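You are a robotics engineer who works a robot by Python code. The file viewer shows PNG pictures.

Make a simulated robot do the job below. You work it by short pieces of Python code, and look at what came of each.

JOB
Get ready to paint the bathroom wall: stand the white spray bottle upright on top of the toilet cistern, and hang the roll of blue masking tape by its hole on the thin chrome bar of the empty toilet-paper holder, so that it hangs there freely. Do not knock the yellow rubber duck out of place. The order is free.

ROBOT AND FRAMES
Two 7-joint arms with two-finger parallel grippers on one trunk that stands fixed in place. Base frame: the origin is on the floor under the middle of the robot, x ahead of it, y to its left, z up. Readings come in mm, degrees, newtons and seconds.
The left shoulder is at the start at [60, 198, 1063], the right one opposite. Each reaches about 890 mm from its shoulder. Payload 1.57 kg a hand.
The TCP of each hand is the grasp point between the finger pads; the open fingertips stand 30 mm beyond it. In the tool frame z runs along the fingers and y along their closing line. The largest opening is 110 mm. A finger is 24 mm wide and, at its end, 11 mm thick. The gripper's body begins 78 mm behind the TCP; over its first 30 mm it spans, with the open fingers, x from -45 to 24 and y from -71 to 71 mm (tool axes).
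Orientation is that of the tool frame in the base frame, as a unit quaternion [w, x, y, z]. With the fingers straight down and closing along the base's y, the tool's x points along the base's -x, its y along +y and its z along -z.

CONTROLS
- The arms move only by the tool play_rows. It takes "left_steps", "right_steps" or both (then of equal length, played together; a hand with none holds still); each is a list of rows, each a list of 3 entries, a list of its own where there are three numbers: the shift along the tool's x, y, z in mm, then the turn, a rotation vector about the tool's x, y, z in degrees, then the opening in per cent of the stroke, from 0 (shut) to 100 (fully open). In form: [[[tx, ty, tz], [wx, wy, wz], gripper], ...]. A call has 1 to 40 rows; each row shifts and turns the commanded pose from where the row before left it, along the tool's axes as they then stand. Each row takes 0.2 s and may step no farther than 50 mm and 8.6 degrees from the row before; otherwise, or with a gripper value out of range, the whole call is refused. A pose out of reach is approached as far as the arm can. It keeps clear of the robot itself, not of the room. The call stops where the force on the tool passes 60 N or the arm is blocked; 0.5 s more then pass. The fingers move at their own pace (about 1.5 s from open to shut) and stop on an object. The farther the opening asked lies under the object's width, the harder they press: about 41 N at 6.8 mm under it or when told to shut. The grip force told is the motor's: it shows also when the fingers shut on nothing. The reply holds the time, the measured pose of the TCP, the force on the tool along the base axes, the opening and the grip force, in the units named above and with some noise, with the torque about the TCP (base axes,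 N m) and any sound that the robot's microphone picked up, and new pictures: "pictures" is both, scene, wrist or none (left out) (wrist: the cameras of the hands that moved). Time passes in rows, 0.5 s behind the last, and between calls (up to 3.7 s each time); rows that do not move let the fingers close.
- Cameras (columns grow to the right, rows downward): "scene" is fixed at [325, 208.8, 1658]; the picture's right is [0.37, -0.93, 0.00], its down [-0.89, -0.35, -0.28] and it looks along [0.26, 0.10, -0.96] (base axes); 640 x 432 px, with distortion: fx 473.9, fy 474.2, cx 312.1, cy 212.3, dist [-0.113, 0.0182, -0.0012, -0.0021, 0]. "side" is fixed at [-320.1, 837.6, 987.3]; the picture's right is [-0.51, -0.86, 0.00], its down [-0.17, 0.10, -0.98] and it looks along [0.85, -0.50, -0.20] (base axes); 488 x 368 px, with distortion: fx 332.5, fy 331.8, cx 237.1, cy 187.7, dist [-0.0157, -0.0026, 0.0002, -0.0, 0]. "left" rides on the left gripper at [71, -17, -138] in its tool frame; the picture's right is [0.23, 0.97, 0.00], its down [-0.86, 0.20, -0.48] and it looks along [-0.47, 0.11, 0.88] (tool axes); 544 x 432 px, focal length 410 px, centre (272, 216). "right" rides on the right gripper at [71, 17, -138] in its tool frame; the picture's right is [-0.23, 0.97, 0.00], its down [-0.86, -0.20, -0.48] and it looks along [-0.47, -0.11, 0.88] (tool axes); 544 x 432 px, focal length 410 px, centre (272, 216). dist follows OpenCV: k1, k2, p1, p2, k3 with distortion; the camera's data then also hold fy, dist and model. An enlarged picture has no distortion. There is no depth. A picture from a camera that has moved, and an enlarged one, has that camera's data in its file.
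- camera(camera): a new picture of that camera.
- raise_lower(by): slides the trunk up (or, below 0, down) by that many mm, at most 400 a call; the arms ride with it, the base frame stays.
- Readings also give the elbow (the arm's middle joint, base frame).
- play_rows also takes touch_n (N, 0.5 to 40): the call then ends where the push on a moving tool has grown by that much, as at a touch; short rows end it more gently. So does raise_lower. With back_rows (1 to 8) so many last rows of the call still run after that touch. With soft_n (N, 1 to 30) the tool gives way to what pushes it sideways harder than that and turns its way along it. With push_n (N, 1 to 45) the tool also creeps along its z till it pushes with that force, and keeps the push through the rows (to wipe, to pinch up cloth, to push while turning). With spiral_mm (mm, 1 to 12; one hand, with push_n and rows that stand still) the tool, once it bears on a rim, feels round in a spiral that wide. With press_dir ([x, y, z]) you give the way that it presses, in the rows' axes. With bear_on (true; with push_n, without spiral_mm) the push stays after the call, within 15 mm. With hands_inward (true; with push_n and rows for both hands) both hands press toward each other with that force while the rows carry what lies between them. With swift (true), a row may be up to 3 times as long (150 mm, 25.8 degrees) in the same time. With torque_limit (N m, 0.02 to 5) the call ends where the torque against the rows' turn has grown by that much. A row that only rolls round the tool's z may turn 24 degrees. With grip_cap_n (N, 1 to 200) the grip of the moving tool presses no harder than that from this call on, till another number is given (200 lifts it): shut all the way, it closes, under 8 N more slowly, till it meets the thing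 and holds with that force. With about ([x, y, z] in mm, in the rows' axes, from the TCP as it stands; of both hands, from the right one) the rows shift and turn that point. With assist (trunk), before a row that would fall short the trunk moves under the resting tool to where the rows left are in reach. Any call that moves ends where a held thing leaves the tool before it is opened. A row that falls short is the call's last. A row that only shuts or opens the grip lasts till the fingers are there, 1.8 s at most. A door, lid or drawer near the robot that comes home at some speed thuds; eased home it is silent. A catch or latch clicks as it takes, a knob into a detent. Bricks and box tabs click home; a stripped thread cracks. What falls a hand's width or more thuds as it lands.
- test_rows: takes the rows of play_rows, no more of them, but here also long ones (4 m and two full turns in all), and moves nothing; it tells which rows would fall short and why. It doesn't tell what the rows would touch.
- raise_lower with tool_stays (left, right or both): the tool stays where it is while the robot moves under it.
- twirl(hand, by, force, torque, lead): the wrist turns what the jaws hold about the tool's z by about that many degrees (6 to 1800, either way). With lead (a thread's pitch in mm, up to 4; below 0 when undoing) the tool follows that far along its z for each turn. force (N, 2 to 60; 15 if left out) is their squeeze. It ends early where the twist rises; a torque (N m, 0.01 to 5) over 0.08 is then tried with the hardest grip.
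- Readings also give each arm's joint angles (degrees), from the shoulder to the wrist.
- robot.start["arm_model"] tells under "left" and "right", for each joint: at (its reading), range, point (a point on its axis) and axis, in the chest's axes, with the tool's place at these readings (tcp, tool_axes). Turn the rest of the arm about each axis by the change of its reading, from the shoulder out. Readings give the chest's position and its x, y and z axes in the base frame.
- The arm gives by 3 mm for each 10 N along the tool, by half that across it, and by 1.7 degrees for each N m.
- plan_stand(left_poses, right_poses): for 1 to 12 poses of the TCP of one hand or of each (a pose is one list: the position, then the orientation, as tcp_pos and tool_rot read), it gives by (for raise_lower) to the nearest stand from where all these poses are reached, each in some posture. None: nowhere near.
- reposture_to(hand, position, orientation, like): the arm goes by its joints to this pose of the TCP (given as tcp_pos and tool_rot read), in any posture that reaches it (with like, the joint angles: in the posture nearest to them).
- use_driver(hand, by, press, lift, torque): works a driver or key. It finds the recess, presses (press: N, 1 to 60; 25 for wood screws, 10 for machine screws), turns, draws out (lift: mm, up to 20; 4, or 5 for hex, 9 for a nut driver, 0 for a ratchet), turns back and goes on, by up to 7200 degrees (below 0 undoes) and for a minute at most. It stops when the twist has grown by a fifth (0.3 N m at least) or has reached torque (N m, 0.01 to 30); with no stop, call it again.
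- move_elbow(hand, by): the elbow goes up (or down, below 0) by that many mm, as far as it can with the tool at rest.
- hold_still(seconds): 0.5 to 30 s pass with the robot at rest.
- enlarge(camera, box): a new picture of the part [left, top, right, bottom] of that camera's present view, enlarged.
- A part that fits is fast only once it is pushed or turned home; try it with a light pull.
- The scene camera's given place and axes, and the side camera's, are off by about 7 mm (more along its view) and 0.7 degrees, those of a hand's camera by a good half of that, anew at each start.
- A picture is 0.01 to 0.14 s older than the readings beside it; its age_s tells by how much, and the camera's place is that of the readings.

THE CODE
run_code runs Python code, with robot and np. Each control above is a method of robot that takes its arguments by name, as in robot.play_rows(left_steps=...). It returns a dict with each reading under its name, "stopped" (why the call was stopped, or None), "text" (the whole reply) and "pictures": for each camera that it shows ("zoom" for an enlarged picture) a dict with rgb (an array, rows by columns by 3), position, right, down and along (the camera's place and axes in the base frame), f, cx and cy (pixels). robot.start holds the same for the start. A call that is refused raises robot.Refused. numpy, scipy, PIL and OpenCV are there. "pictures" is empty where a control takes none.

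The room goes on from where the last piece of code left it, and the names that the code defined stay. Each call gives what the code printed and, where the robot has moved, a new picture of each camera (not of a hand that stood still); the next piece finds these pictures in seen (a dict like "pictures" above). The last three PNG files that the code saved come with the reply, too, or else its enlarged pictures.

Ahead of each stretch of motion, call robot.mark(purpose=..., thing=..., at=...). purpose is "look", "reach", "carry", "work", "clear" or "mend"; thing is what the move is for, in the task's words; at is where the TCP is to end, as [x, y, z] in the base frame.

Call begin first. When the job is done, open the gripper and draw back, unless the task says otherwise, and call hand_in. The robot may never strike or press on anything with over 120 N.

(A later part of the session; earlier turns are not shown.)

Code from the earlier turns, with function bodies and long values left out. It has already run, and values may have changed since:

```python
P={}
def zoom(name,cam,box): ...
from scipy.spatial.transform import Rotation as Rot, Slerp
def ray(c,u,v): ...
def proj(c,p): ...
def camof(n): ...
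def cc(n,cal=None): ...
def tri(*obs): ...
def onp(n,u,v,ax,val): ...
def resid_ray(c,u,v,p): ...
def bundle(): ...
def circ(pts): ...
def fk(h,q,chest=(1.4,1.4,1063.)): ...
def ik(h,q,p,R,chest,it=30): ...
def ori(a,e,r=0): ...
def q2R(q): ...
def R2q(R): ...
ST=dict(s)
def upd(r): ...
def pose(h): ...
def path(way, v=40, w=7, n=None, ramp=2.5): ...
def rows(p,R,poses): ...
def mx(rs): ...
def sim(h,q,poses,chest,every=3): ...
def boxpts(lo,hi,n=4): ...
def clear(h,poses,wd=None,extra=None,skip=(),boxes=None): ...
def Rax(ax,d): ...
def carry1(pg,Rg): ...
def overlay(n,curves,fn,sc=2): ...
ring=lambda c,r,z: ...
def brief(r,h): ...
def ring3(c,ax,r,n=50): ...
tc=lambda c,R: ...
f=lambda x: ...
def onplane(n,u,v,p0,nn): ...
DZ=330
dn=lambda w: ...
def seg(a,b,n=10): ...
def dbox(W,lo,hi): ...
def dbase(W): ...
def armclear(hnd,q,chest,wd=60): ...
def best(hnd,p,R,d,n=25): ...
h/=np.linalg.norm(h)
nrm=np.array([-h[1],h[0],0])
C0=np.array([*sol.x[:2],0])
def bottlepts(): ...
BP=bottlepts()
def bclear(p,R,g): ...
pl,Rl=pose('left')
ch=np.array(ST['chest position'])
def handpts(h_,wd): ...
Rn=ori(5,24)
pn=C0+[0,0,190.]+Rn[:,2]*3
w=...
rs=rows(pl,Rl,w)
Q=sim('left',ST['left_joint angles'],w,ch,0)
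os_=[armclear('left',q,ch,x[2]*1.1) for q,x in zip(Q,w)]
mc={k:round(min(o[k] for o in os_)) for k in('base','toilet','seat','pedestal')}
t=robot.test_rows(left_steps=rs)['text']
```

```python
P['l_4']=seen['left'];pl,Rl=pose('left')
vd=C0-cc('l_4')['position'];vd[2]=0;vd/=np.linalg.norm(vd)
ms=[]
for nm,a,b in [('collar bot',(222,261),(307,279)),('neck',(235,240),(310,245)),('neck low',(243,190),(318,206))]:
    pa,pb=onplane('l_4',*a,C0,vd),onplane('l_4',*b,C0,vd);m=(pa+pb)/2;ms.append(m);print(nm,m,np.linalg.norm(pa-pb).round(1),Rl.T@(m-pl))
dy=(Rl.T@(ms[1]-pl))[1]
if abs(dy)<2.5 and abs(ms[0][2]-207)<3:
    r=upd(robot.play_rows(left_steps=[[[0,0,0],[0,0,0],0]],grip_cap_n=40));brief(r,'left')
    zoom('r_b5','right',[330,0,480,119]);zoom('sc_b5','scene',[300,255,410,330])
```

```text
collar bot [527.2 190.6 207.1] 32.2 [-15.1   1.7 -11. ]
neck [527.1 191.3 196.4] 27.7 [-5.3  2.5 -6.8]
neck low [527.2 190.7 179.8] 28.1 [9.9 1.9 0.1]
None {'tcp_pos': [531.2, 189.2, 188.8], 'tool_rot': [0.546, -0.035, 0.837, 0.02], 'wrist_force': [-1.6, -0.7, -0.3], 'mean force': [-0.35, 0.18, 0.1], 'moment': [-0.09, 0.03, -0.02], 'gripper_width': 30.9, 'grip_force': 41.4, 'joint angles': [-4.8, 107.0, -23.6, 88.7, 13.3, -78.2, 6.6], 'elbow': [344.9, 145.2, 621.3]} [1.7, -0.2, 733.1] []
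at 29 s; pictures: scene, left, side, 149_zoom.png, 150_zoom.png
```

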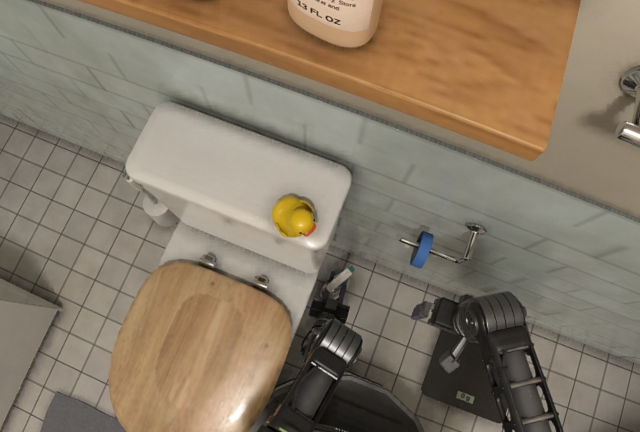

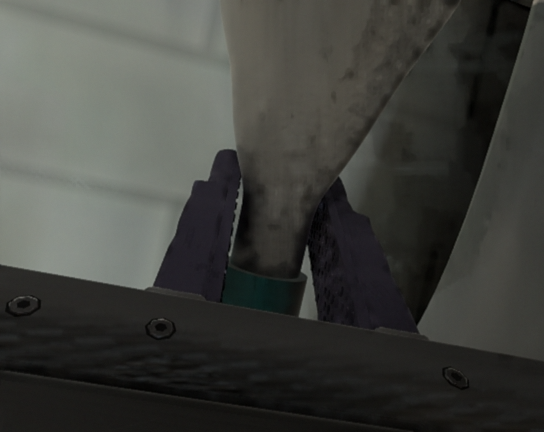

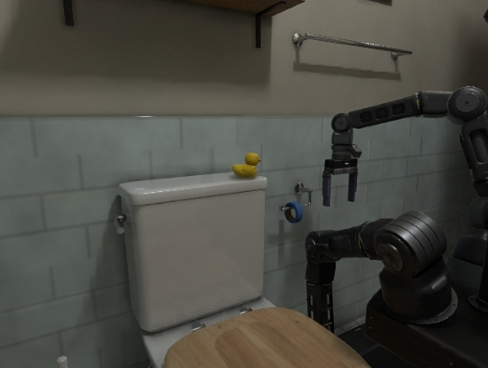

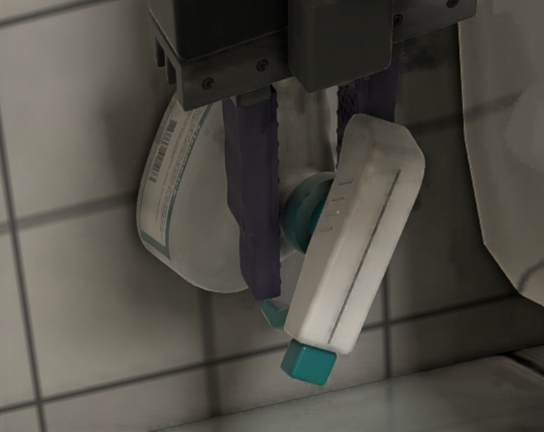

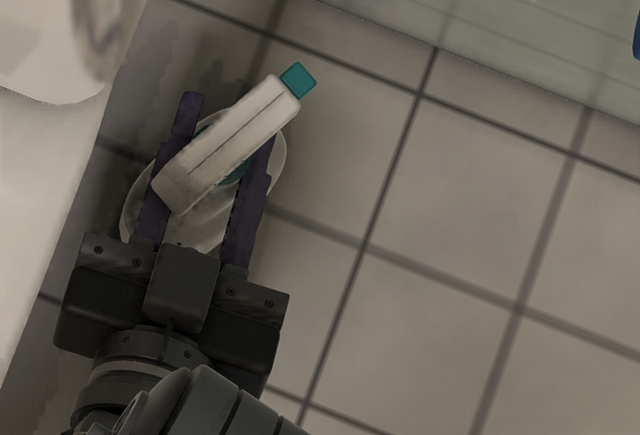

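```python
pl,Rl=pose('left');ch=np.array(ST['chest position']);pG,RG=pl.copy(),Rl.copy()
BL=((BP-pl)@Rl)[::5];boff=Rl.T@(np.array([528,189.5,0])-pl)
p1=np.array([550,167,235.])
wa=path([(pl,Rl,0),(pl+[3,-3,20],Rl,0),(p1,Rl,0)],v=16,ramp=2)
ra=rows(pl,Rl,wa);print(mx(ra),clear('left',wa,31,BL))
Q=sim('left',ST['left_joint angles'],wa,ch,9)
print('rise',clear('left',[(p1+[0,0,d],Rl,0) for d in np.linspace(0,DZ,12)],31,BL))
Rp=Rax('z',10)@Rl;PLACE=np.array([574,475,816.]);pp=PLACE-Rp@boff;print(pp)
def carry2(p,R): return path([(p,R,0),(np.array([562,163,900.]),RG,0),(np.array([566,175,1095.]),RG,0),(np.array([570,280,1125.]),Rax('z',3)@RG,0),(np.array([575,420,1105.]),Rax('z',8)@RG,0),(pp+[0,0,14],Rp,0)],v=38,ramp=4)
wb=carry2(p1+[0,0,DZ],Rl)
print(mx(rows(p1+[0,0,DZ],Rl,wb)),clear('left',wb,31,BL,boxes={'rh':([370,-105,1030],[506,40,1350])}),clear('left',wb[:-4],31,BL))
Q=sim('left',Q[-1],wb,ch+[0,0,DZ],3)
print(robot.test_rows(left_steps=rows(pl,Rl,wa+[(p-[0,0,DZ],R,g) for p,R,g in wb]))['text'])
```

```text
(6, np.float64(14.1), np.float64(0.0)) {'wall': (67, 5), 'toilet': (28, 3), 'pedestal': (38, 0)}
0 [531.4 189.1 192.5] [ -5. 107. -24.  89.  13. -78.   7.] elb [347. 147. 625.] wr [310. 172. 291.] 
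5 [550. 167. 235.] [-10.  99. -21.  96.  15. -77.   5.] elb [357. 135. 668.] wr [328. 150. 333.] 
rise {'cistern': (30, 4), 'wall': (67, 0), 'toilet': (27, 1), 'seat': (29, 6), 'bar': (22, 11), 'tape': (62, 11), 'pedestal': (60, 0)}
[ 577.2  475.3 1004.8]
(28, np.float64(45.3), np.float64(1.4)) {'lid': (14, 27), 'cistern': (30, 0), 'duck': (33, 21), 'wall': (38, 27), 'toilet': (40, 0), 'bracket': (50, 17), 'bar': (14, 2), 'tape': (59, 9), 'rh': (62, 11)} {'lid': (23, 5), 'cistern': (30, 0), 'duck': (33, 21), 'wall': (39, 23), 'toilet': (40, 0), 'bracket': (50, 17), 'bar': (14, 2), 'tape': (59, 9)}
0 [550.2 166.8 569.6] [-10.  98. -21.  97.  15. -77.   5.] elb [ 358.  135. 1003.] wr [329. 149. 668.] 
3 [553.2 164.9 638.7] [-14.  87. -21. 110.  15. -77.   5.] elb [ 364.  132. 1072.] wr [332. 147. 737.] 
6 [557.4 163.4 749.1] [-22.  66. -23. 127.  15. -73.   3.] elb [ 340.  139. 1184.] wr [336. 146. 847.] 
9 [560.9 163.  859.4] [-30.  44. -26. 137.  16. -61.  -3.] elb [ 273.  168. 1287.] wr [339. 146. 957.] 
12 [563.5 164.5 979.2] [-42.  18. -33. 141.  26. -44. -22.] elb [ 167.  229. 1353.] wr [ 342.  147. 1077.] 
15 [ 565.6  173.2 1087.5] [-52.  -1. -36. 136.  55. -34. -60.] elb [  91.  299. 1355.] wr [ 344.  156. 1185.] 
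18 [ 569.5  265.3 1124.3] [-47. -12. -40. 131.  63. -27. -81.] elb [  50.  345. 1336.] wr [ 349.  238. 1222.] 
21 [ 573.6  381.8 1115. ] [-42. -14. -52. 126.  54. -16. -81.] elb [  40.  356. 1329.] wr [ 355.  339. 1213.] 
24 [ 576.4  457.2 1063.9] [-66. -19. -85. 122.  30. -16. -67.] elb [  54.  396. 1302.] wr [ 360.  404. 1162.] 
27 [ 577.2  475.3 1018.8] [-76. -28. -97. 122.  23. -21. -69.] elb [  60.  433. 1265.] wr [ 362.  420. 1117.] 
every row is in reach
at 29 s; pictures: scene, side
```

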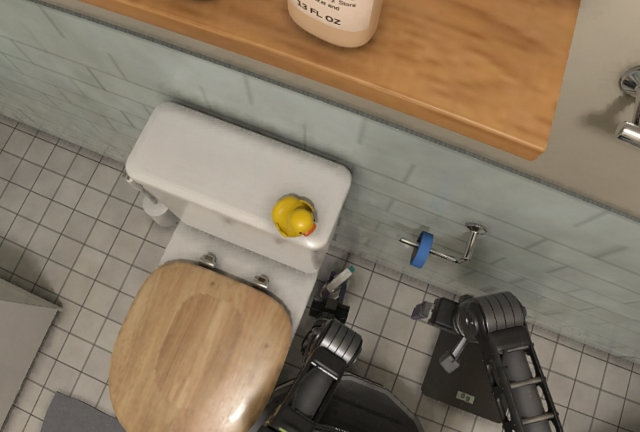

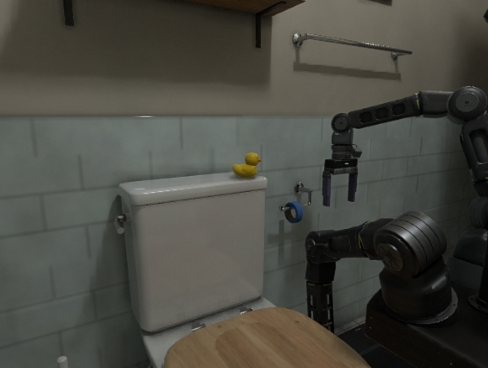

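```python
p1=np.array([538,167,235.])
wa=path([(pl,Rl,0),(pl+[1,-3,20],Rl,0),(p1,Rl,0)],v=16,ramp=2)
robot.mark(purpose='carry',thing='white spray bottle',at=pp.round(1).tolist())
r=upd(robot.play_rows(left_steps=rows(pl,Rl,wa)));brief(r,'left')
zoom('r_b6','right',[310,0,460,119])
if r['stopped'] is None and r['left_gripper_width']>25:
    r=upd(robot.raise_lower(by=DZ));brief(r,'left')
    zoom('sd_b6','side',[230,195,370,335]);zoom('sc_b6','scene',[300,215,450,320])
```

```text
None {'tcp_pos': [538.8, 166.4, 235.9], 'tool_rot': [0.547, -0.033, 0.837, 0.02], 'wrist_force': [0.6, -0.7, -8.0], 'moment': [-0.01, -0.03, -0.02], 'gripper_width': 30.9, 'grip_force': 40.9, 'joint angles': [-9.6, 99.3, -20.7, 97.9, 15.2, -79.1, 4.9], 'elbow': [356.4, 135.8, 668.2]} [2.1, -0.2, 733.1] []
None {'tcp_pos': [539.8, 167.5, 562.8], 'tool_rot': [0.547, -0.033, 0.837, 0.02], 'wrist_force': [0.2, -0.5, -7.9], 'moment': [-0.02, -0.01, -0.02], 'gripper_width': 30.9, 'grip_force': 40.9, 'joint angles': [-9.9, 99.6, -21.1, 97.7, 15.5, -79.0, 5.4], 'elbow': [352.0, 134.9, 995.1]} [2.2, 0.6, 1062.5] []
at 35 s; pictures: scene, right, left, side, 155_zoom.png, 157_zoom.png, 158_zoom.png
```

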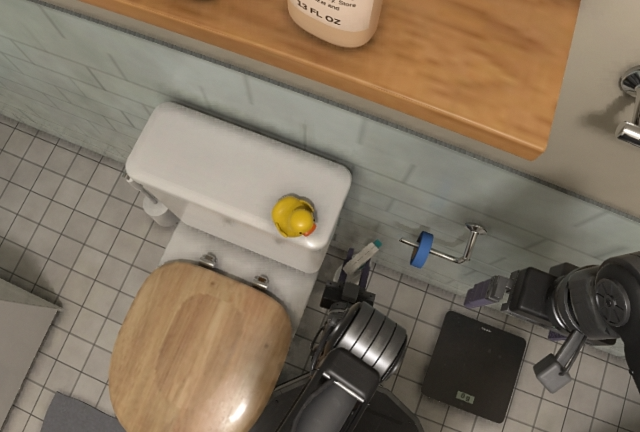

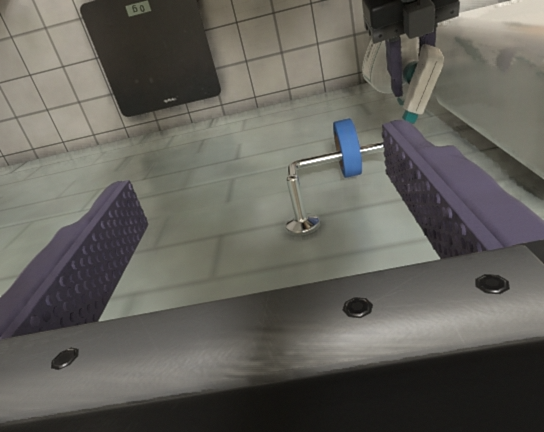

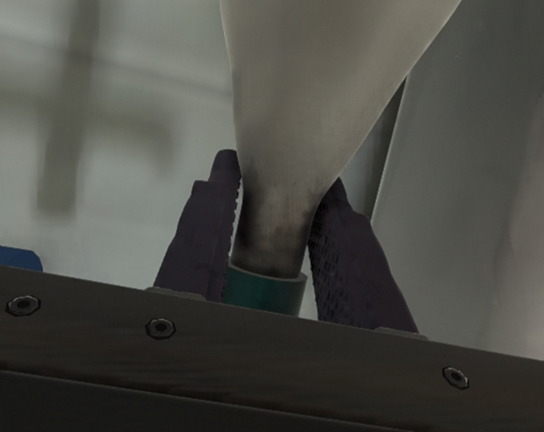

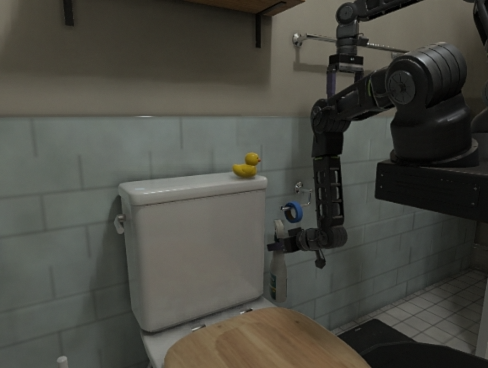

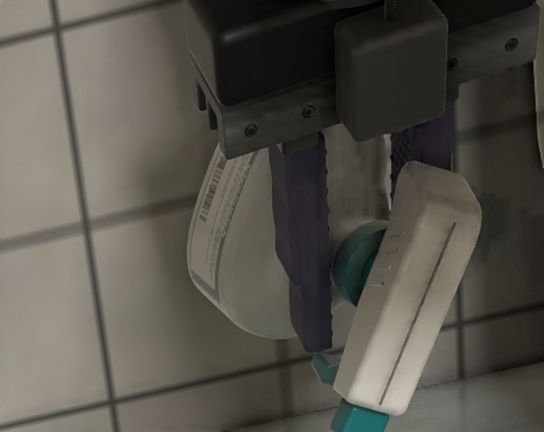

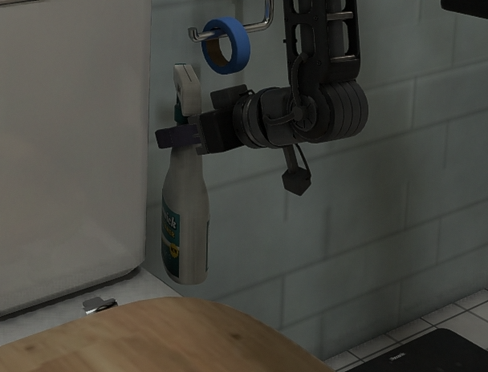

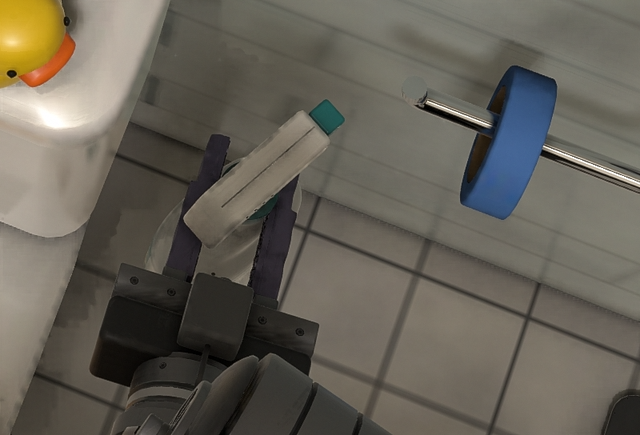

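```python
pl,Rl=pose('left')
PLACE=np.array([572,470,816.]);pp=PLACE-Rp@boff
wb=path([(pl,Rl,0),(np.array([546,167,860.]),RG,0),(np.array([564,178,1095.]),RG,0),(np.array([570,280,1128.]),Rax('z',3)@RG,0),(np.array([574,420,1108.]),Rax('z',8)@RG,0),(pp+[0,0,12],Rp,0)],v=34,ramp=4)
rs=rows(pl,Rl,wb);print(mx(rs),clear('left',wb[:-4],31,BL,boxes={'rh':([370,-105,1030],[506,40,1350])}))
t=robot.test_rows(left_steps=rows(pl,Rl,wb+[(pp,Rp,0)]))['text'];print(t)
if t.startswith('every row'):
    robot.mark(purpose='carry',thing='white spray bottle',at=pp.round(1).tolist())
    r=upd(robot.play_rows(left_steps=rs));brief(r,'left')
    zoom('sd_b7','side',[115,75,275,200]);zoom('sc_b7','scene',[120,90,330,240])
```

```text
(31, np.float64(40.7), np.float64(1.3)) {'lid': (20, 5), 'cistern': (31, 0), 'duck': (38, 19), 'wall': (40, 26), 'toilet': (39, 2), 'bracket': (50, 19), 'bar': (21, 2), 'tape': (62, 2), 'rh': (68, 14)}
every row is in reach
None {'tcp_pos': [572.4, 469.8, 1018.6], 'tool_rot': [0.541, -0.11, 0.831, 0.069], 'wrist_force': [1.1, -0.2, -7.2], 'moment': [-0.01, -0.03, 0.01], 'gripper_width': 31.0, 'grip_force': 40.4, 'joint angles': [-73.7, -35.0, -90.5, 123.4, 33.4, -26.0, -83.4], 'elbow': [45.6, 454.7, 1239.5]} [2.7, 1.2, 1064.0] []
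at 43 s; pictures: scene, left, side, 162_zoom.png, 163_zoom.png
```

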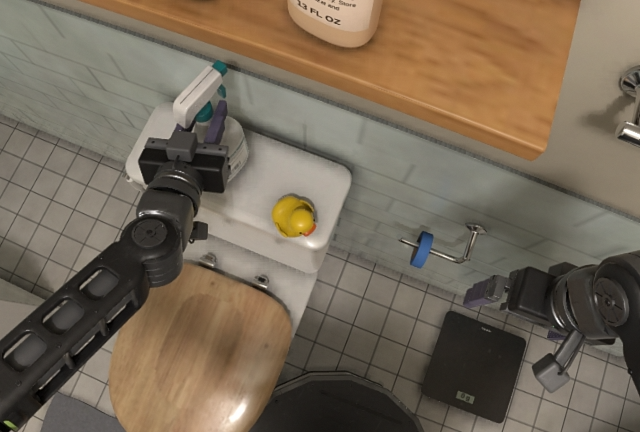

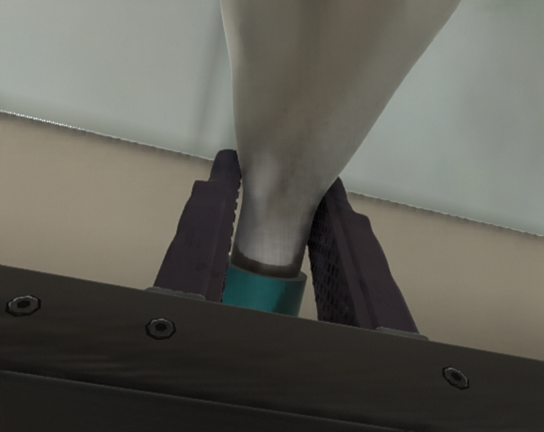

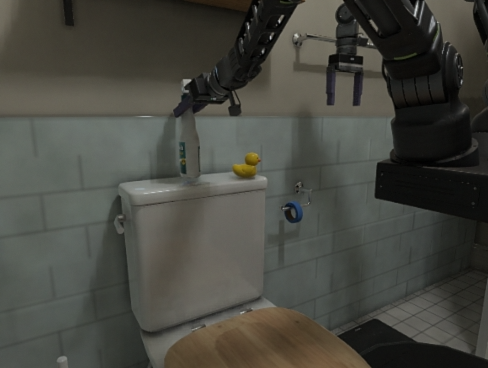

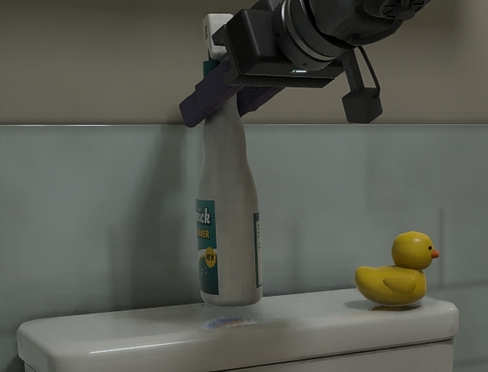

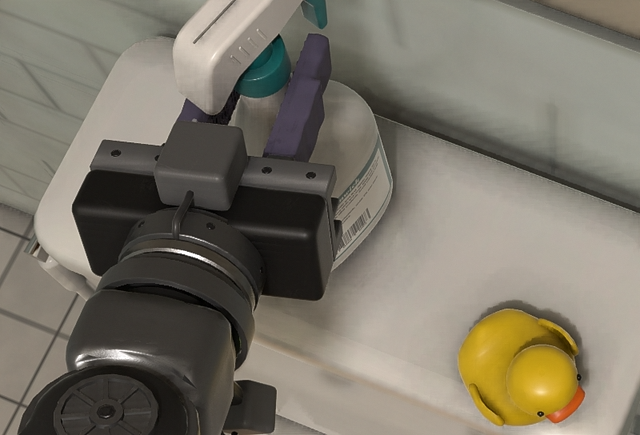

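```python
pl,Rl=pose('left')
print('tilt',np.degrees(Rot.from_matrix(Rl@Rp.T).as_rotvec()).round(2).tolist())
dzs=[3,6,9,11,12.5,14,15.5,17,18.5]
r=upd(robot.play_rows(left_steps=rows(pl,Rl,[(pl-[0,0,d],Rp,0) for d in dzs]),touch_n=5));brief(r,'left')
zoom('sd_b8','side',[150,120,240,195])
```

```text
tilt [-0.01, 0.13, 0.31]
stopped in row 8 (left hand): the force on the tool changed by as much as was asked; the commanded pose now lies on the row's line, as far along as the tool got {'tcp_pos': [571.5, 470.0, 1006.5], 'tool_rot': [0.541, -0.11, 0.831, 0.069], 'wrist_force': [-0.2, 0.7, -7.5], 'moment': [0.07, 0.05, 0.0], 'gripper_width': 31.0, 'grip_force': 40.9, 'joint angles': [-74.9, -37.1, -92.3, 123.8, 30.8, -27.3, -83.1], 'elbow': [44.6, 459.9, 1232.4]} [2.5, 1.1, 1063.9] []
at 45 s; pictures: scene, left, side, 166_zoom.png
```

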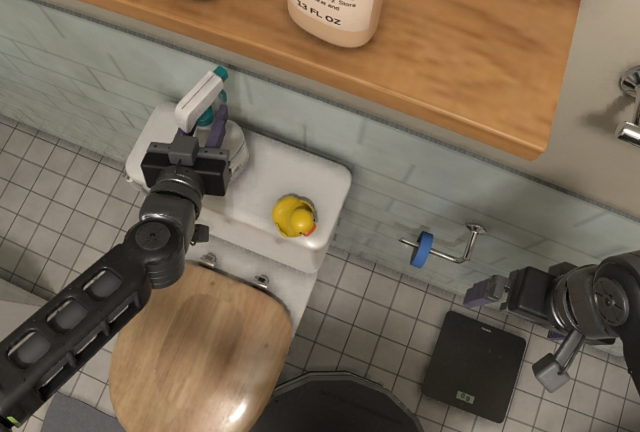

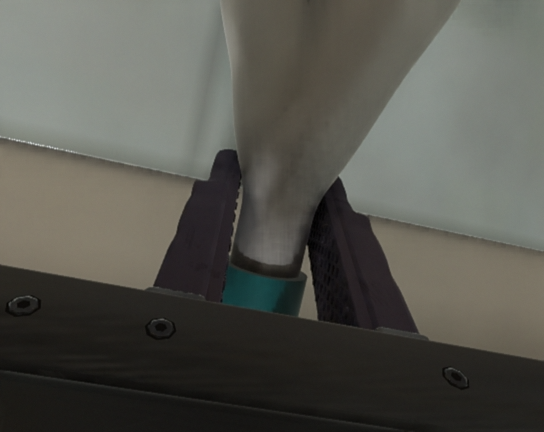

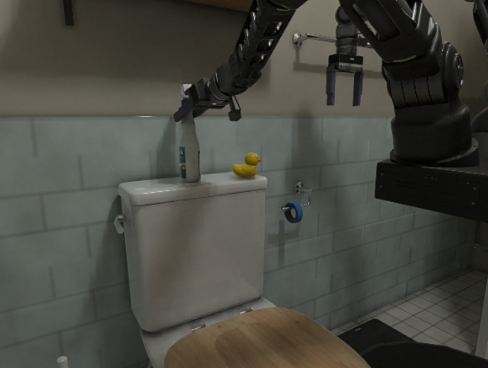

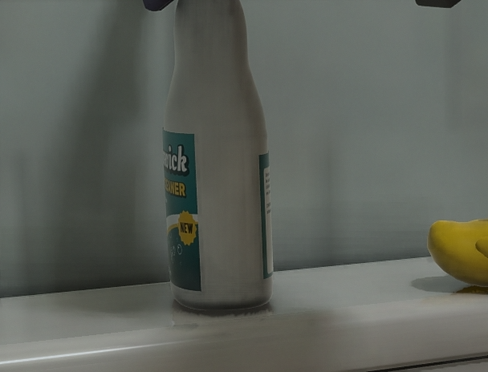

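```python
pl,Rl=pose('left')
Z=[[0,0,0],[0,0,0],0]
r=upd(robot.play_rows(left_steps=rows(pl,Rl,[(pl-[0,0,1.2],Rl,0),(pl-[0,0,2.2],Rl,0)])));brief(r,'left')
def letgo():
    pl,Rl=pose('left');d=Rl[:,2].copy();d[2]=0;d/=np.linalg.norm(d)
    pe=pl-d*115+[0,0,22]
    w=[(pl,Rl,80)]+path([(pl,Rl,80),(pe,Rl,100)],v=26,ramp=2)
    rs=rows(pl,Rl,w);t=robot.test_rows(left_steps=rs)['text'];print(t,[float(bclear(pG+RG@Rl.T@(p-pl),RG,g)) for p,R,g in w])
    if t.startswith('every row'):
        robot.mark(purpose='clear',thing='white spray bottle',at=pe.round(1).tolist())
        r=upd(robot.play_rows(left_steps=rs));brief(r,'left')
        zoom('sd_end','side',[115,70,335,235]);zoom('sc_end','scene',[120,50,500,300])
if -3.5<r['left_wrist_force'][2]<12: letgo()
```

```text
None {'tcp_pos': [571.4, 470.0, 1006.4], 'tool_rot': [0.542, -0.11, 0.83, 0.069], 'wrist_force': [-1.6, 0.5, 1.0], 'moment': [0.02, -0.06, 0.01], 'gripper_width': 31.0, 'grip_force': 40.8, 'joint angles': [-75.1, -37.5, -92.5, 123.7, 30.4, -27.4, -83.0], 'elbow': [46.1, 463.0, 1230.0]} [1.3, 1.8, 1064.0] []
every row is in reach [8.3, 14.0, 21.8, 27.2, 32.7, 41.1, 53.3, 57.8]
None {'tcp_pos': [460.4, 440.3, 1024.8], 'tool_rot': [0.542, -0.108, 0.831, 0.065], 'wrist_force': [-0.6, -0.6, -0.1], 'moment': [-0.01, 0.01, 0.0], 'gripper_width': 108.8, 'grip_force': 0.1, 'joint angles': [-38.2, -40.5, -63.7, 143.9, 32.2, -23.6, -83.7], 'elbow': [-66.8, 414.8, 1241.6]} [1.3, 1.7, 1064.2] []
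at 50 s; pictures: scene, left, side, 171_zoom.png, 172_zoom.png
```

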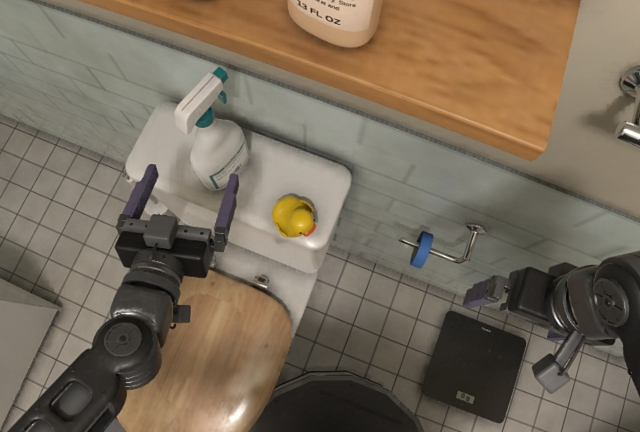

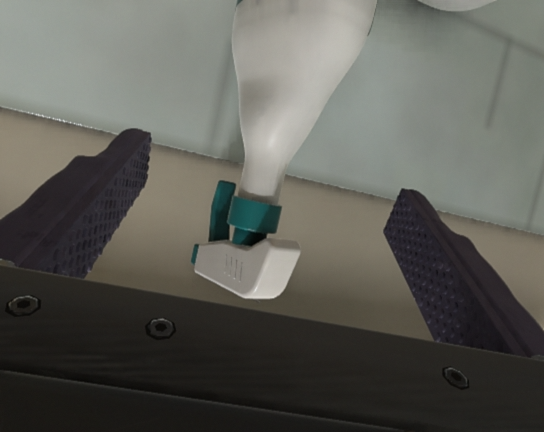

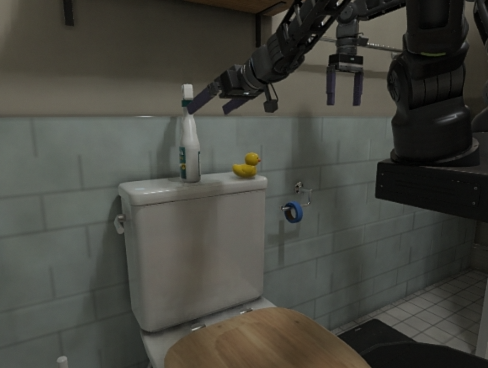

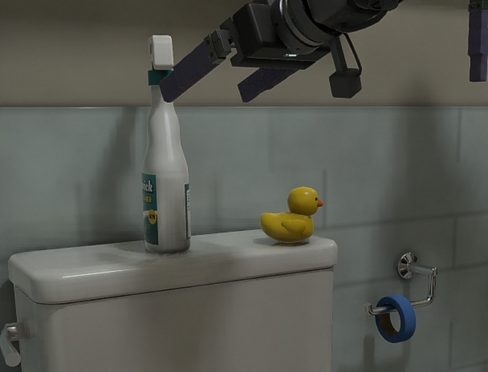

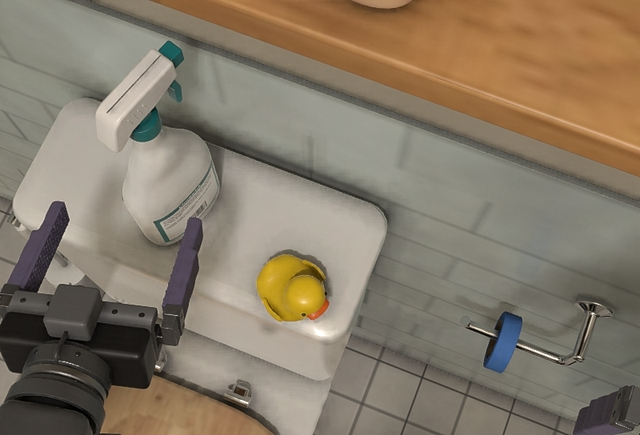

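Request:
hand_in()

```text
Handed in.
```

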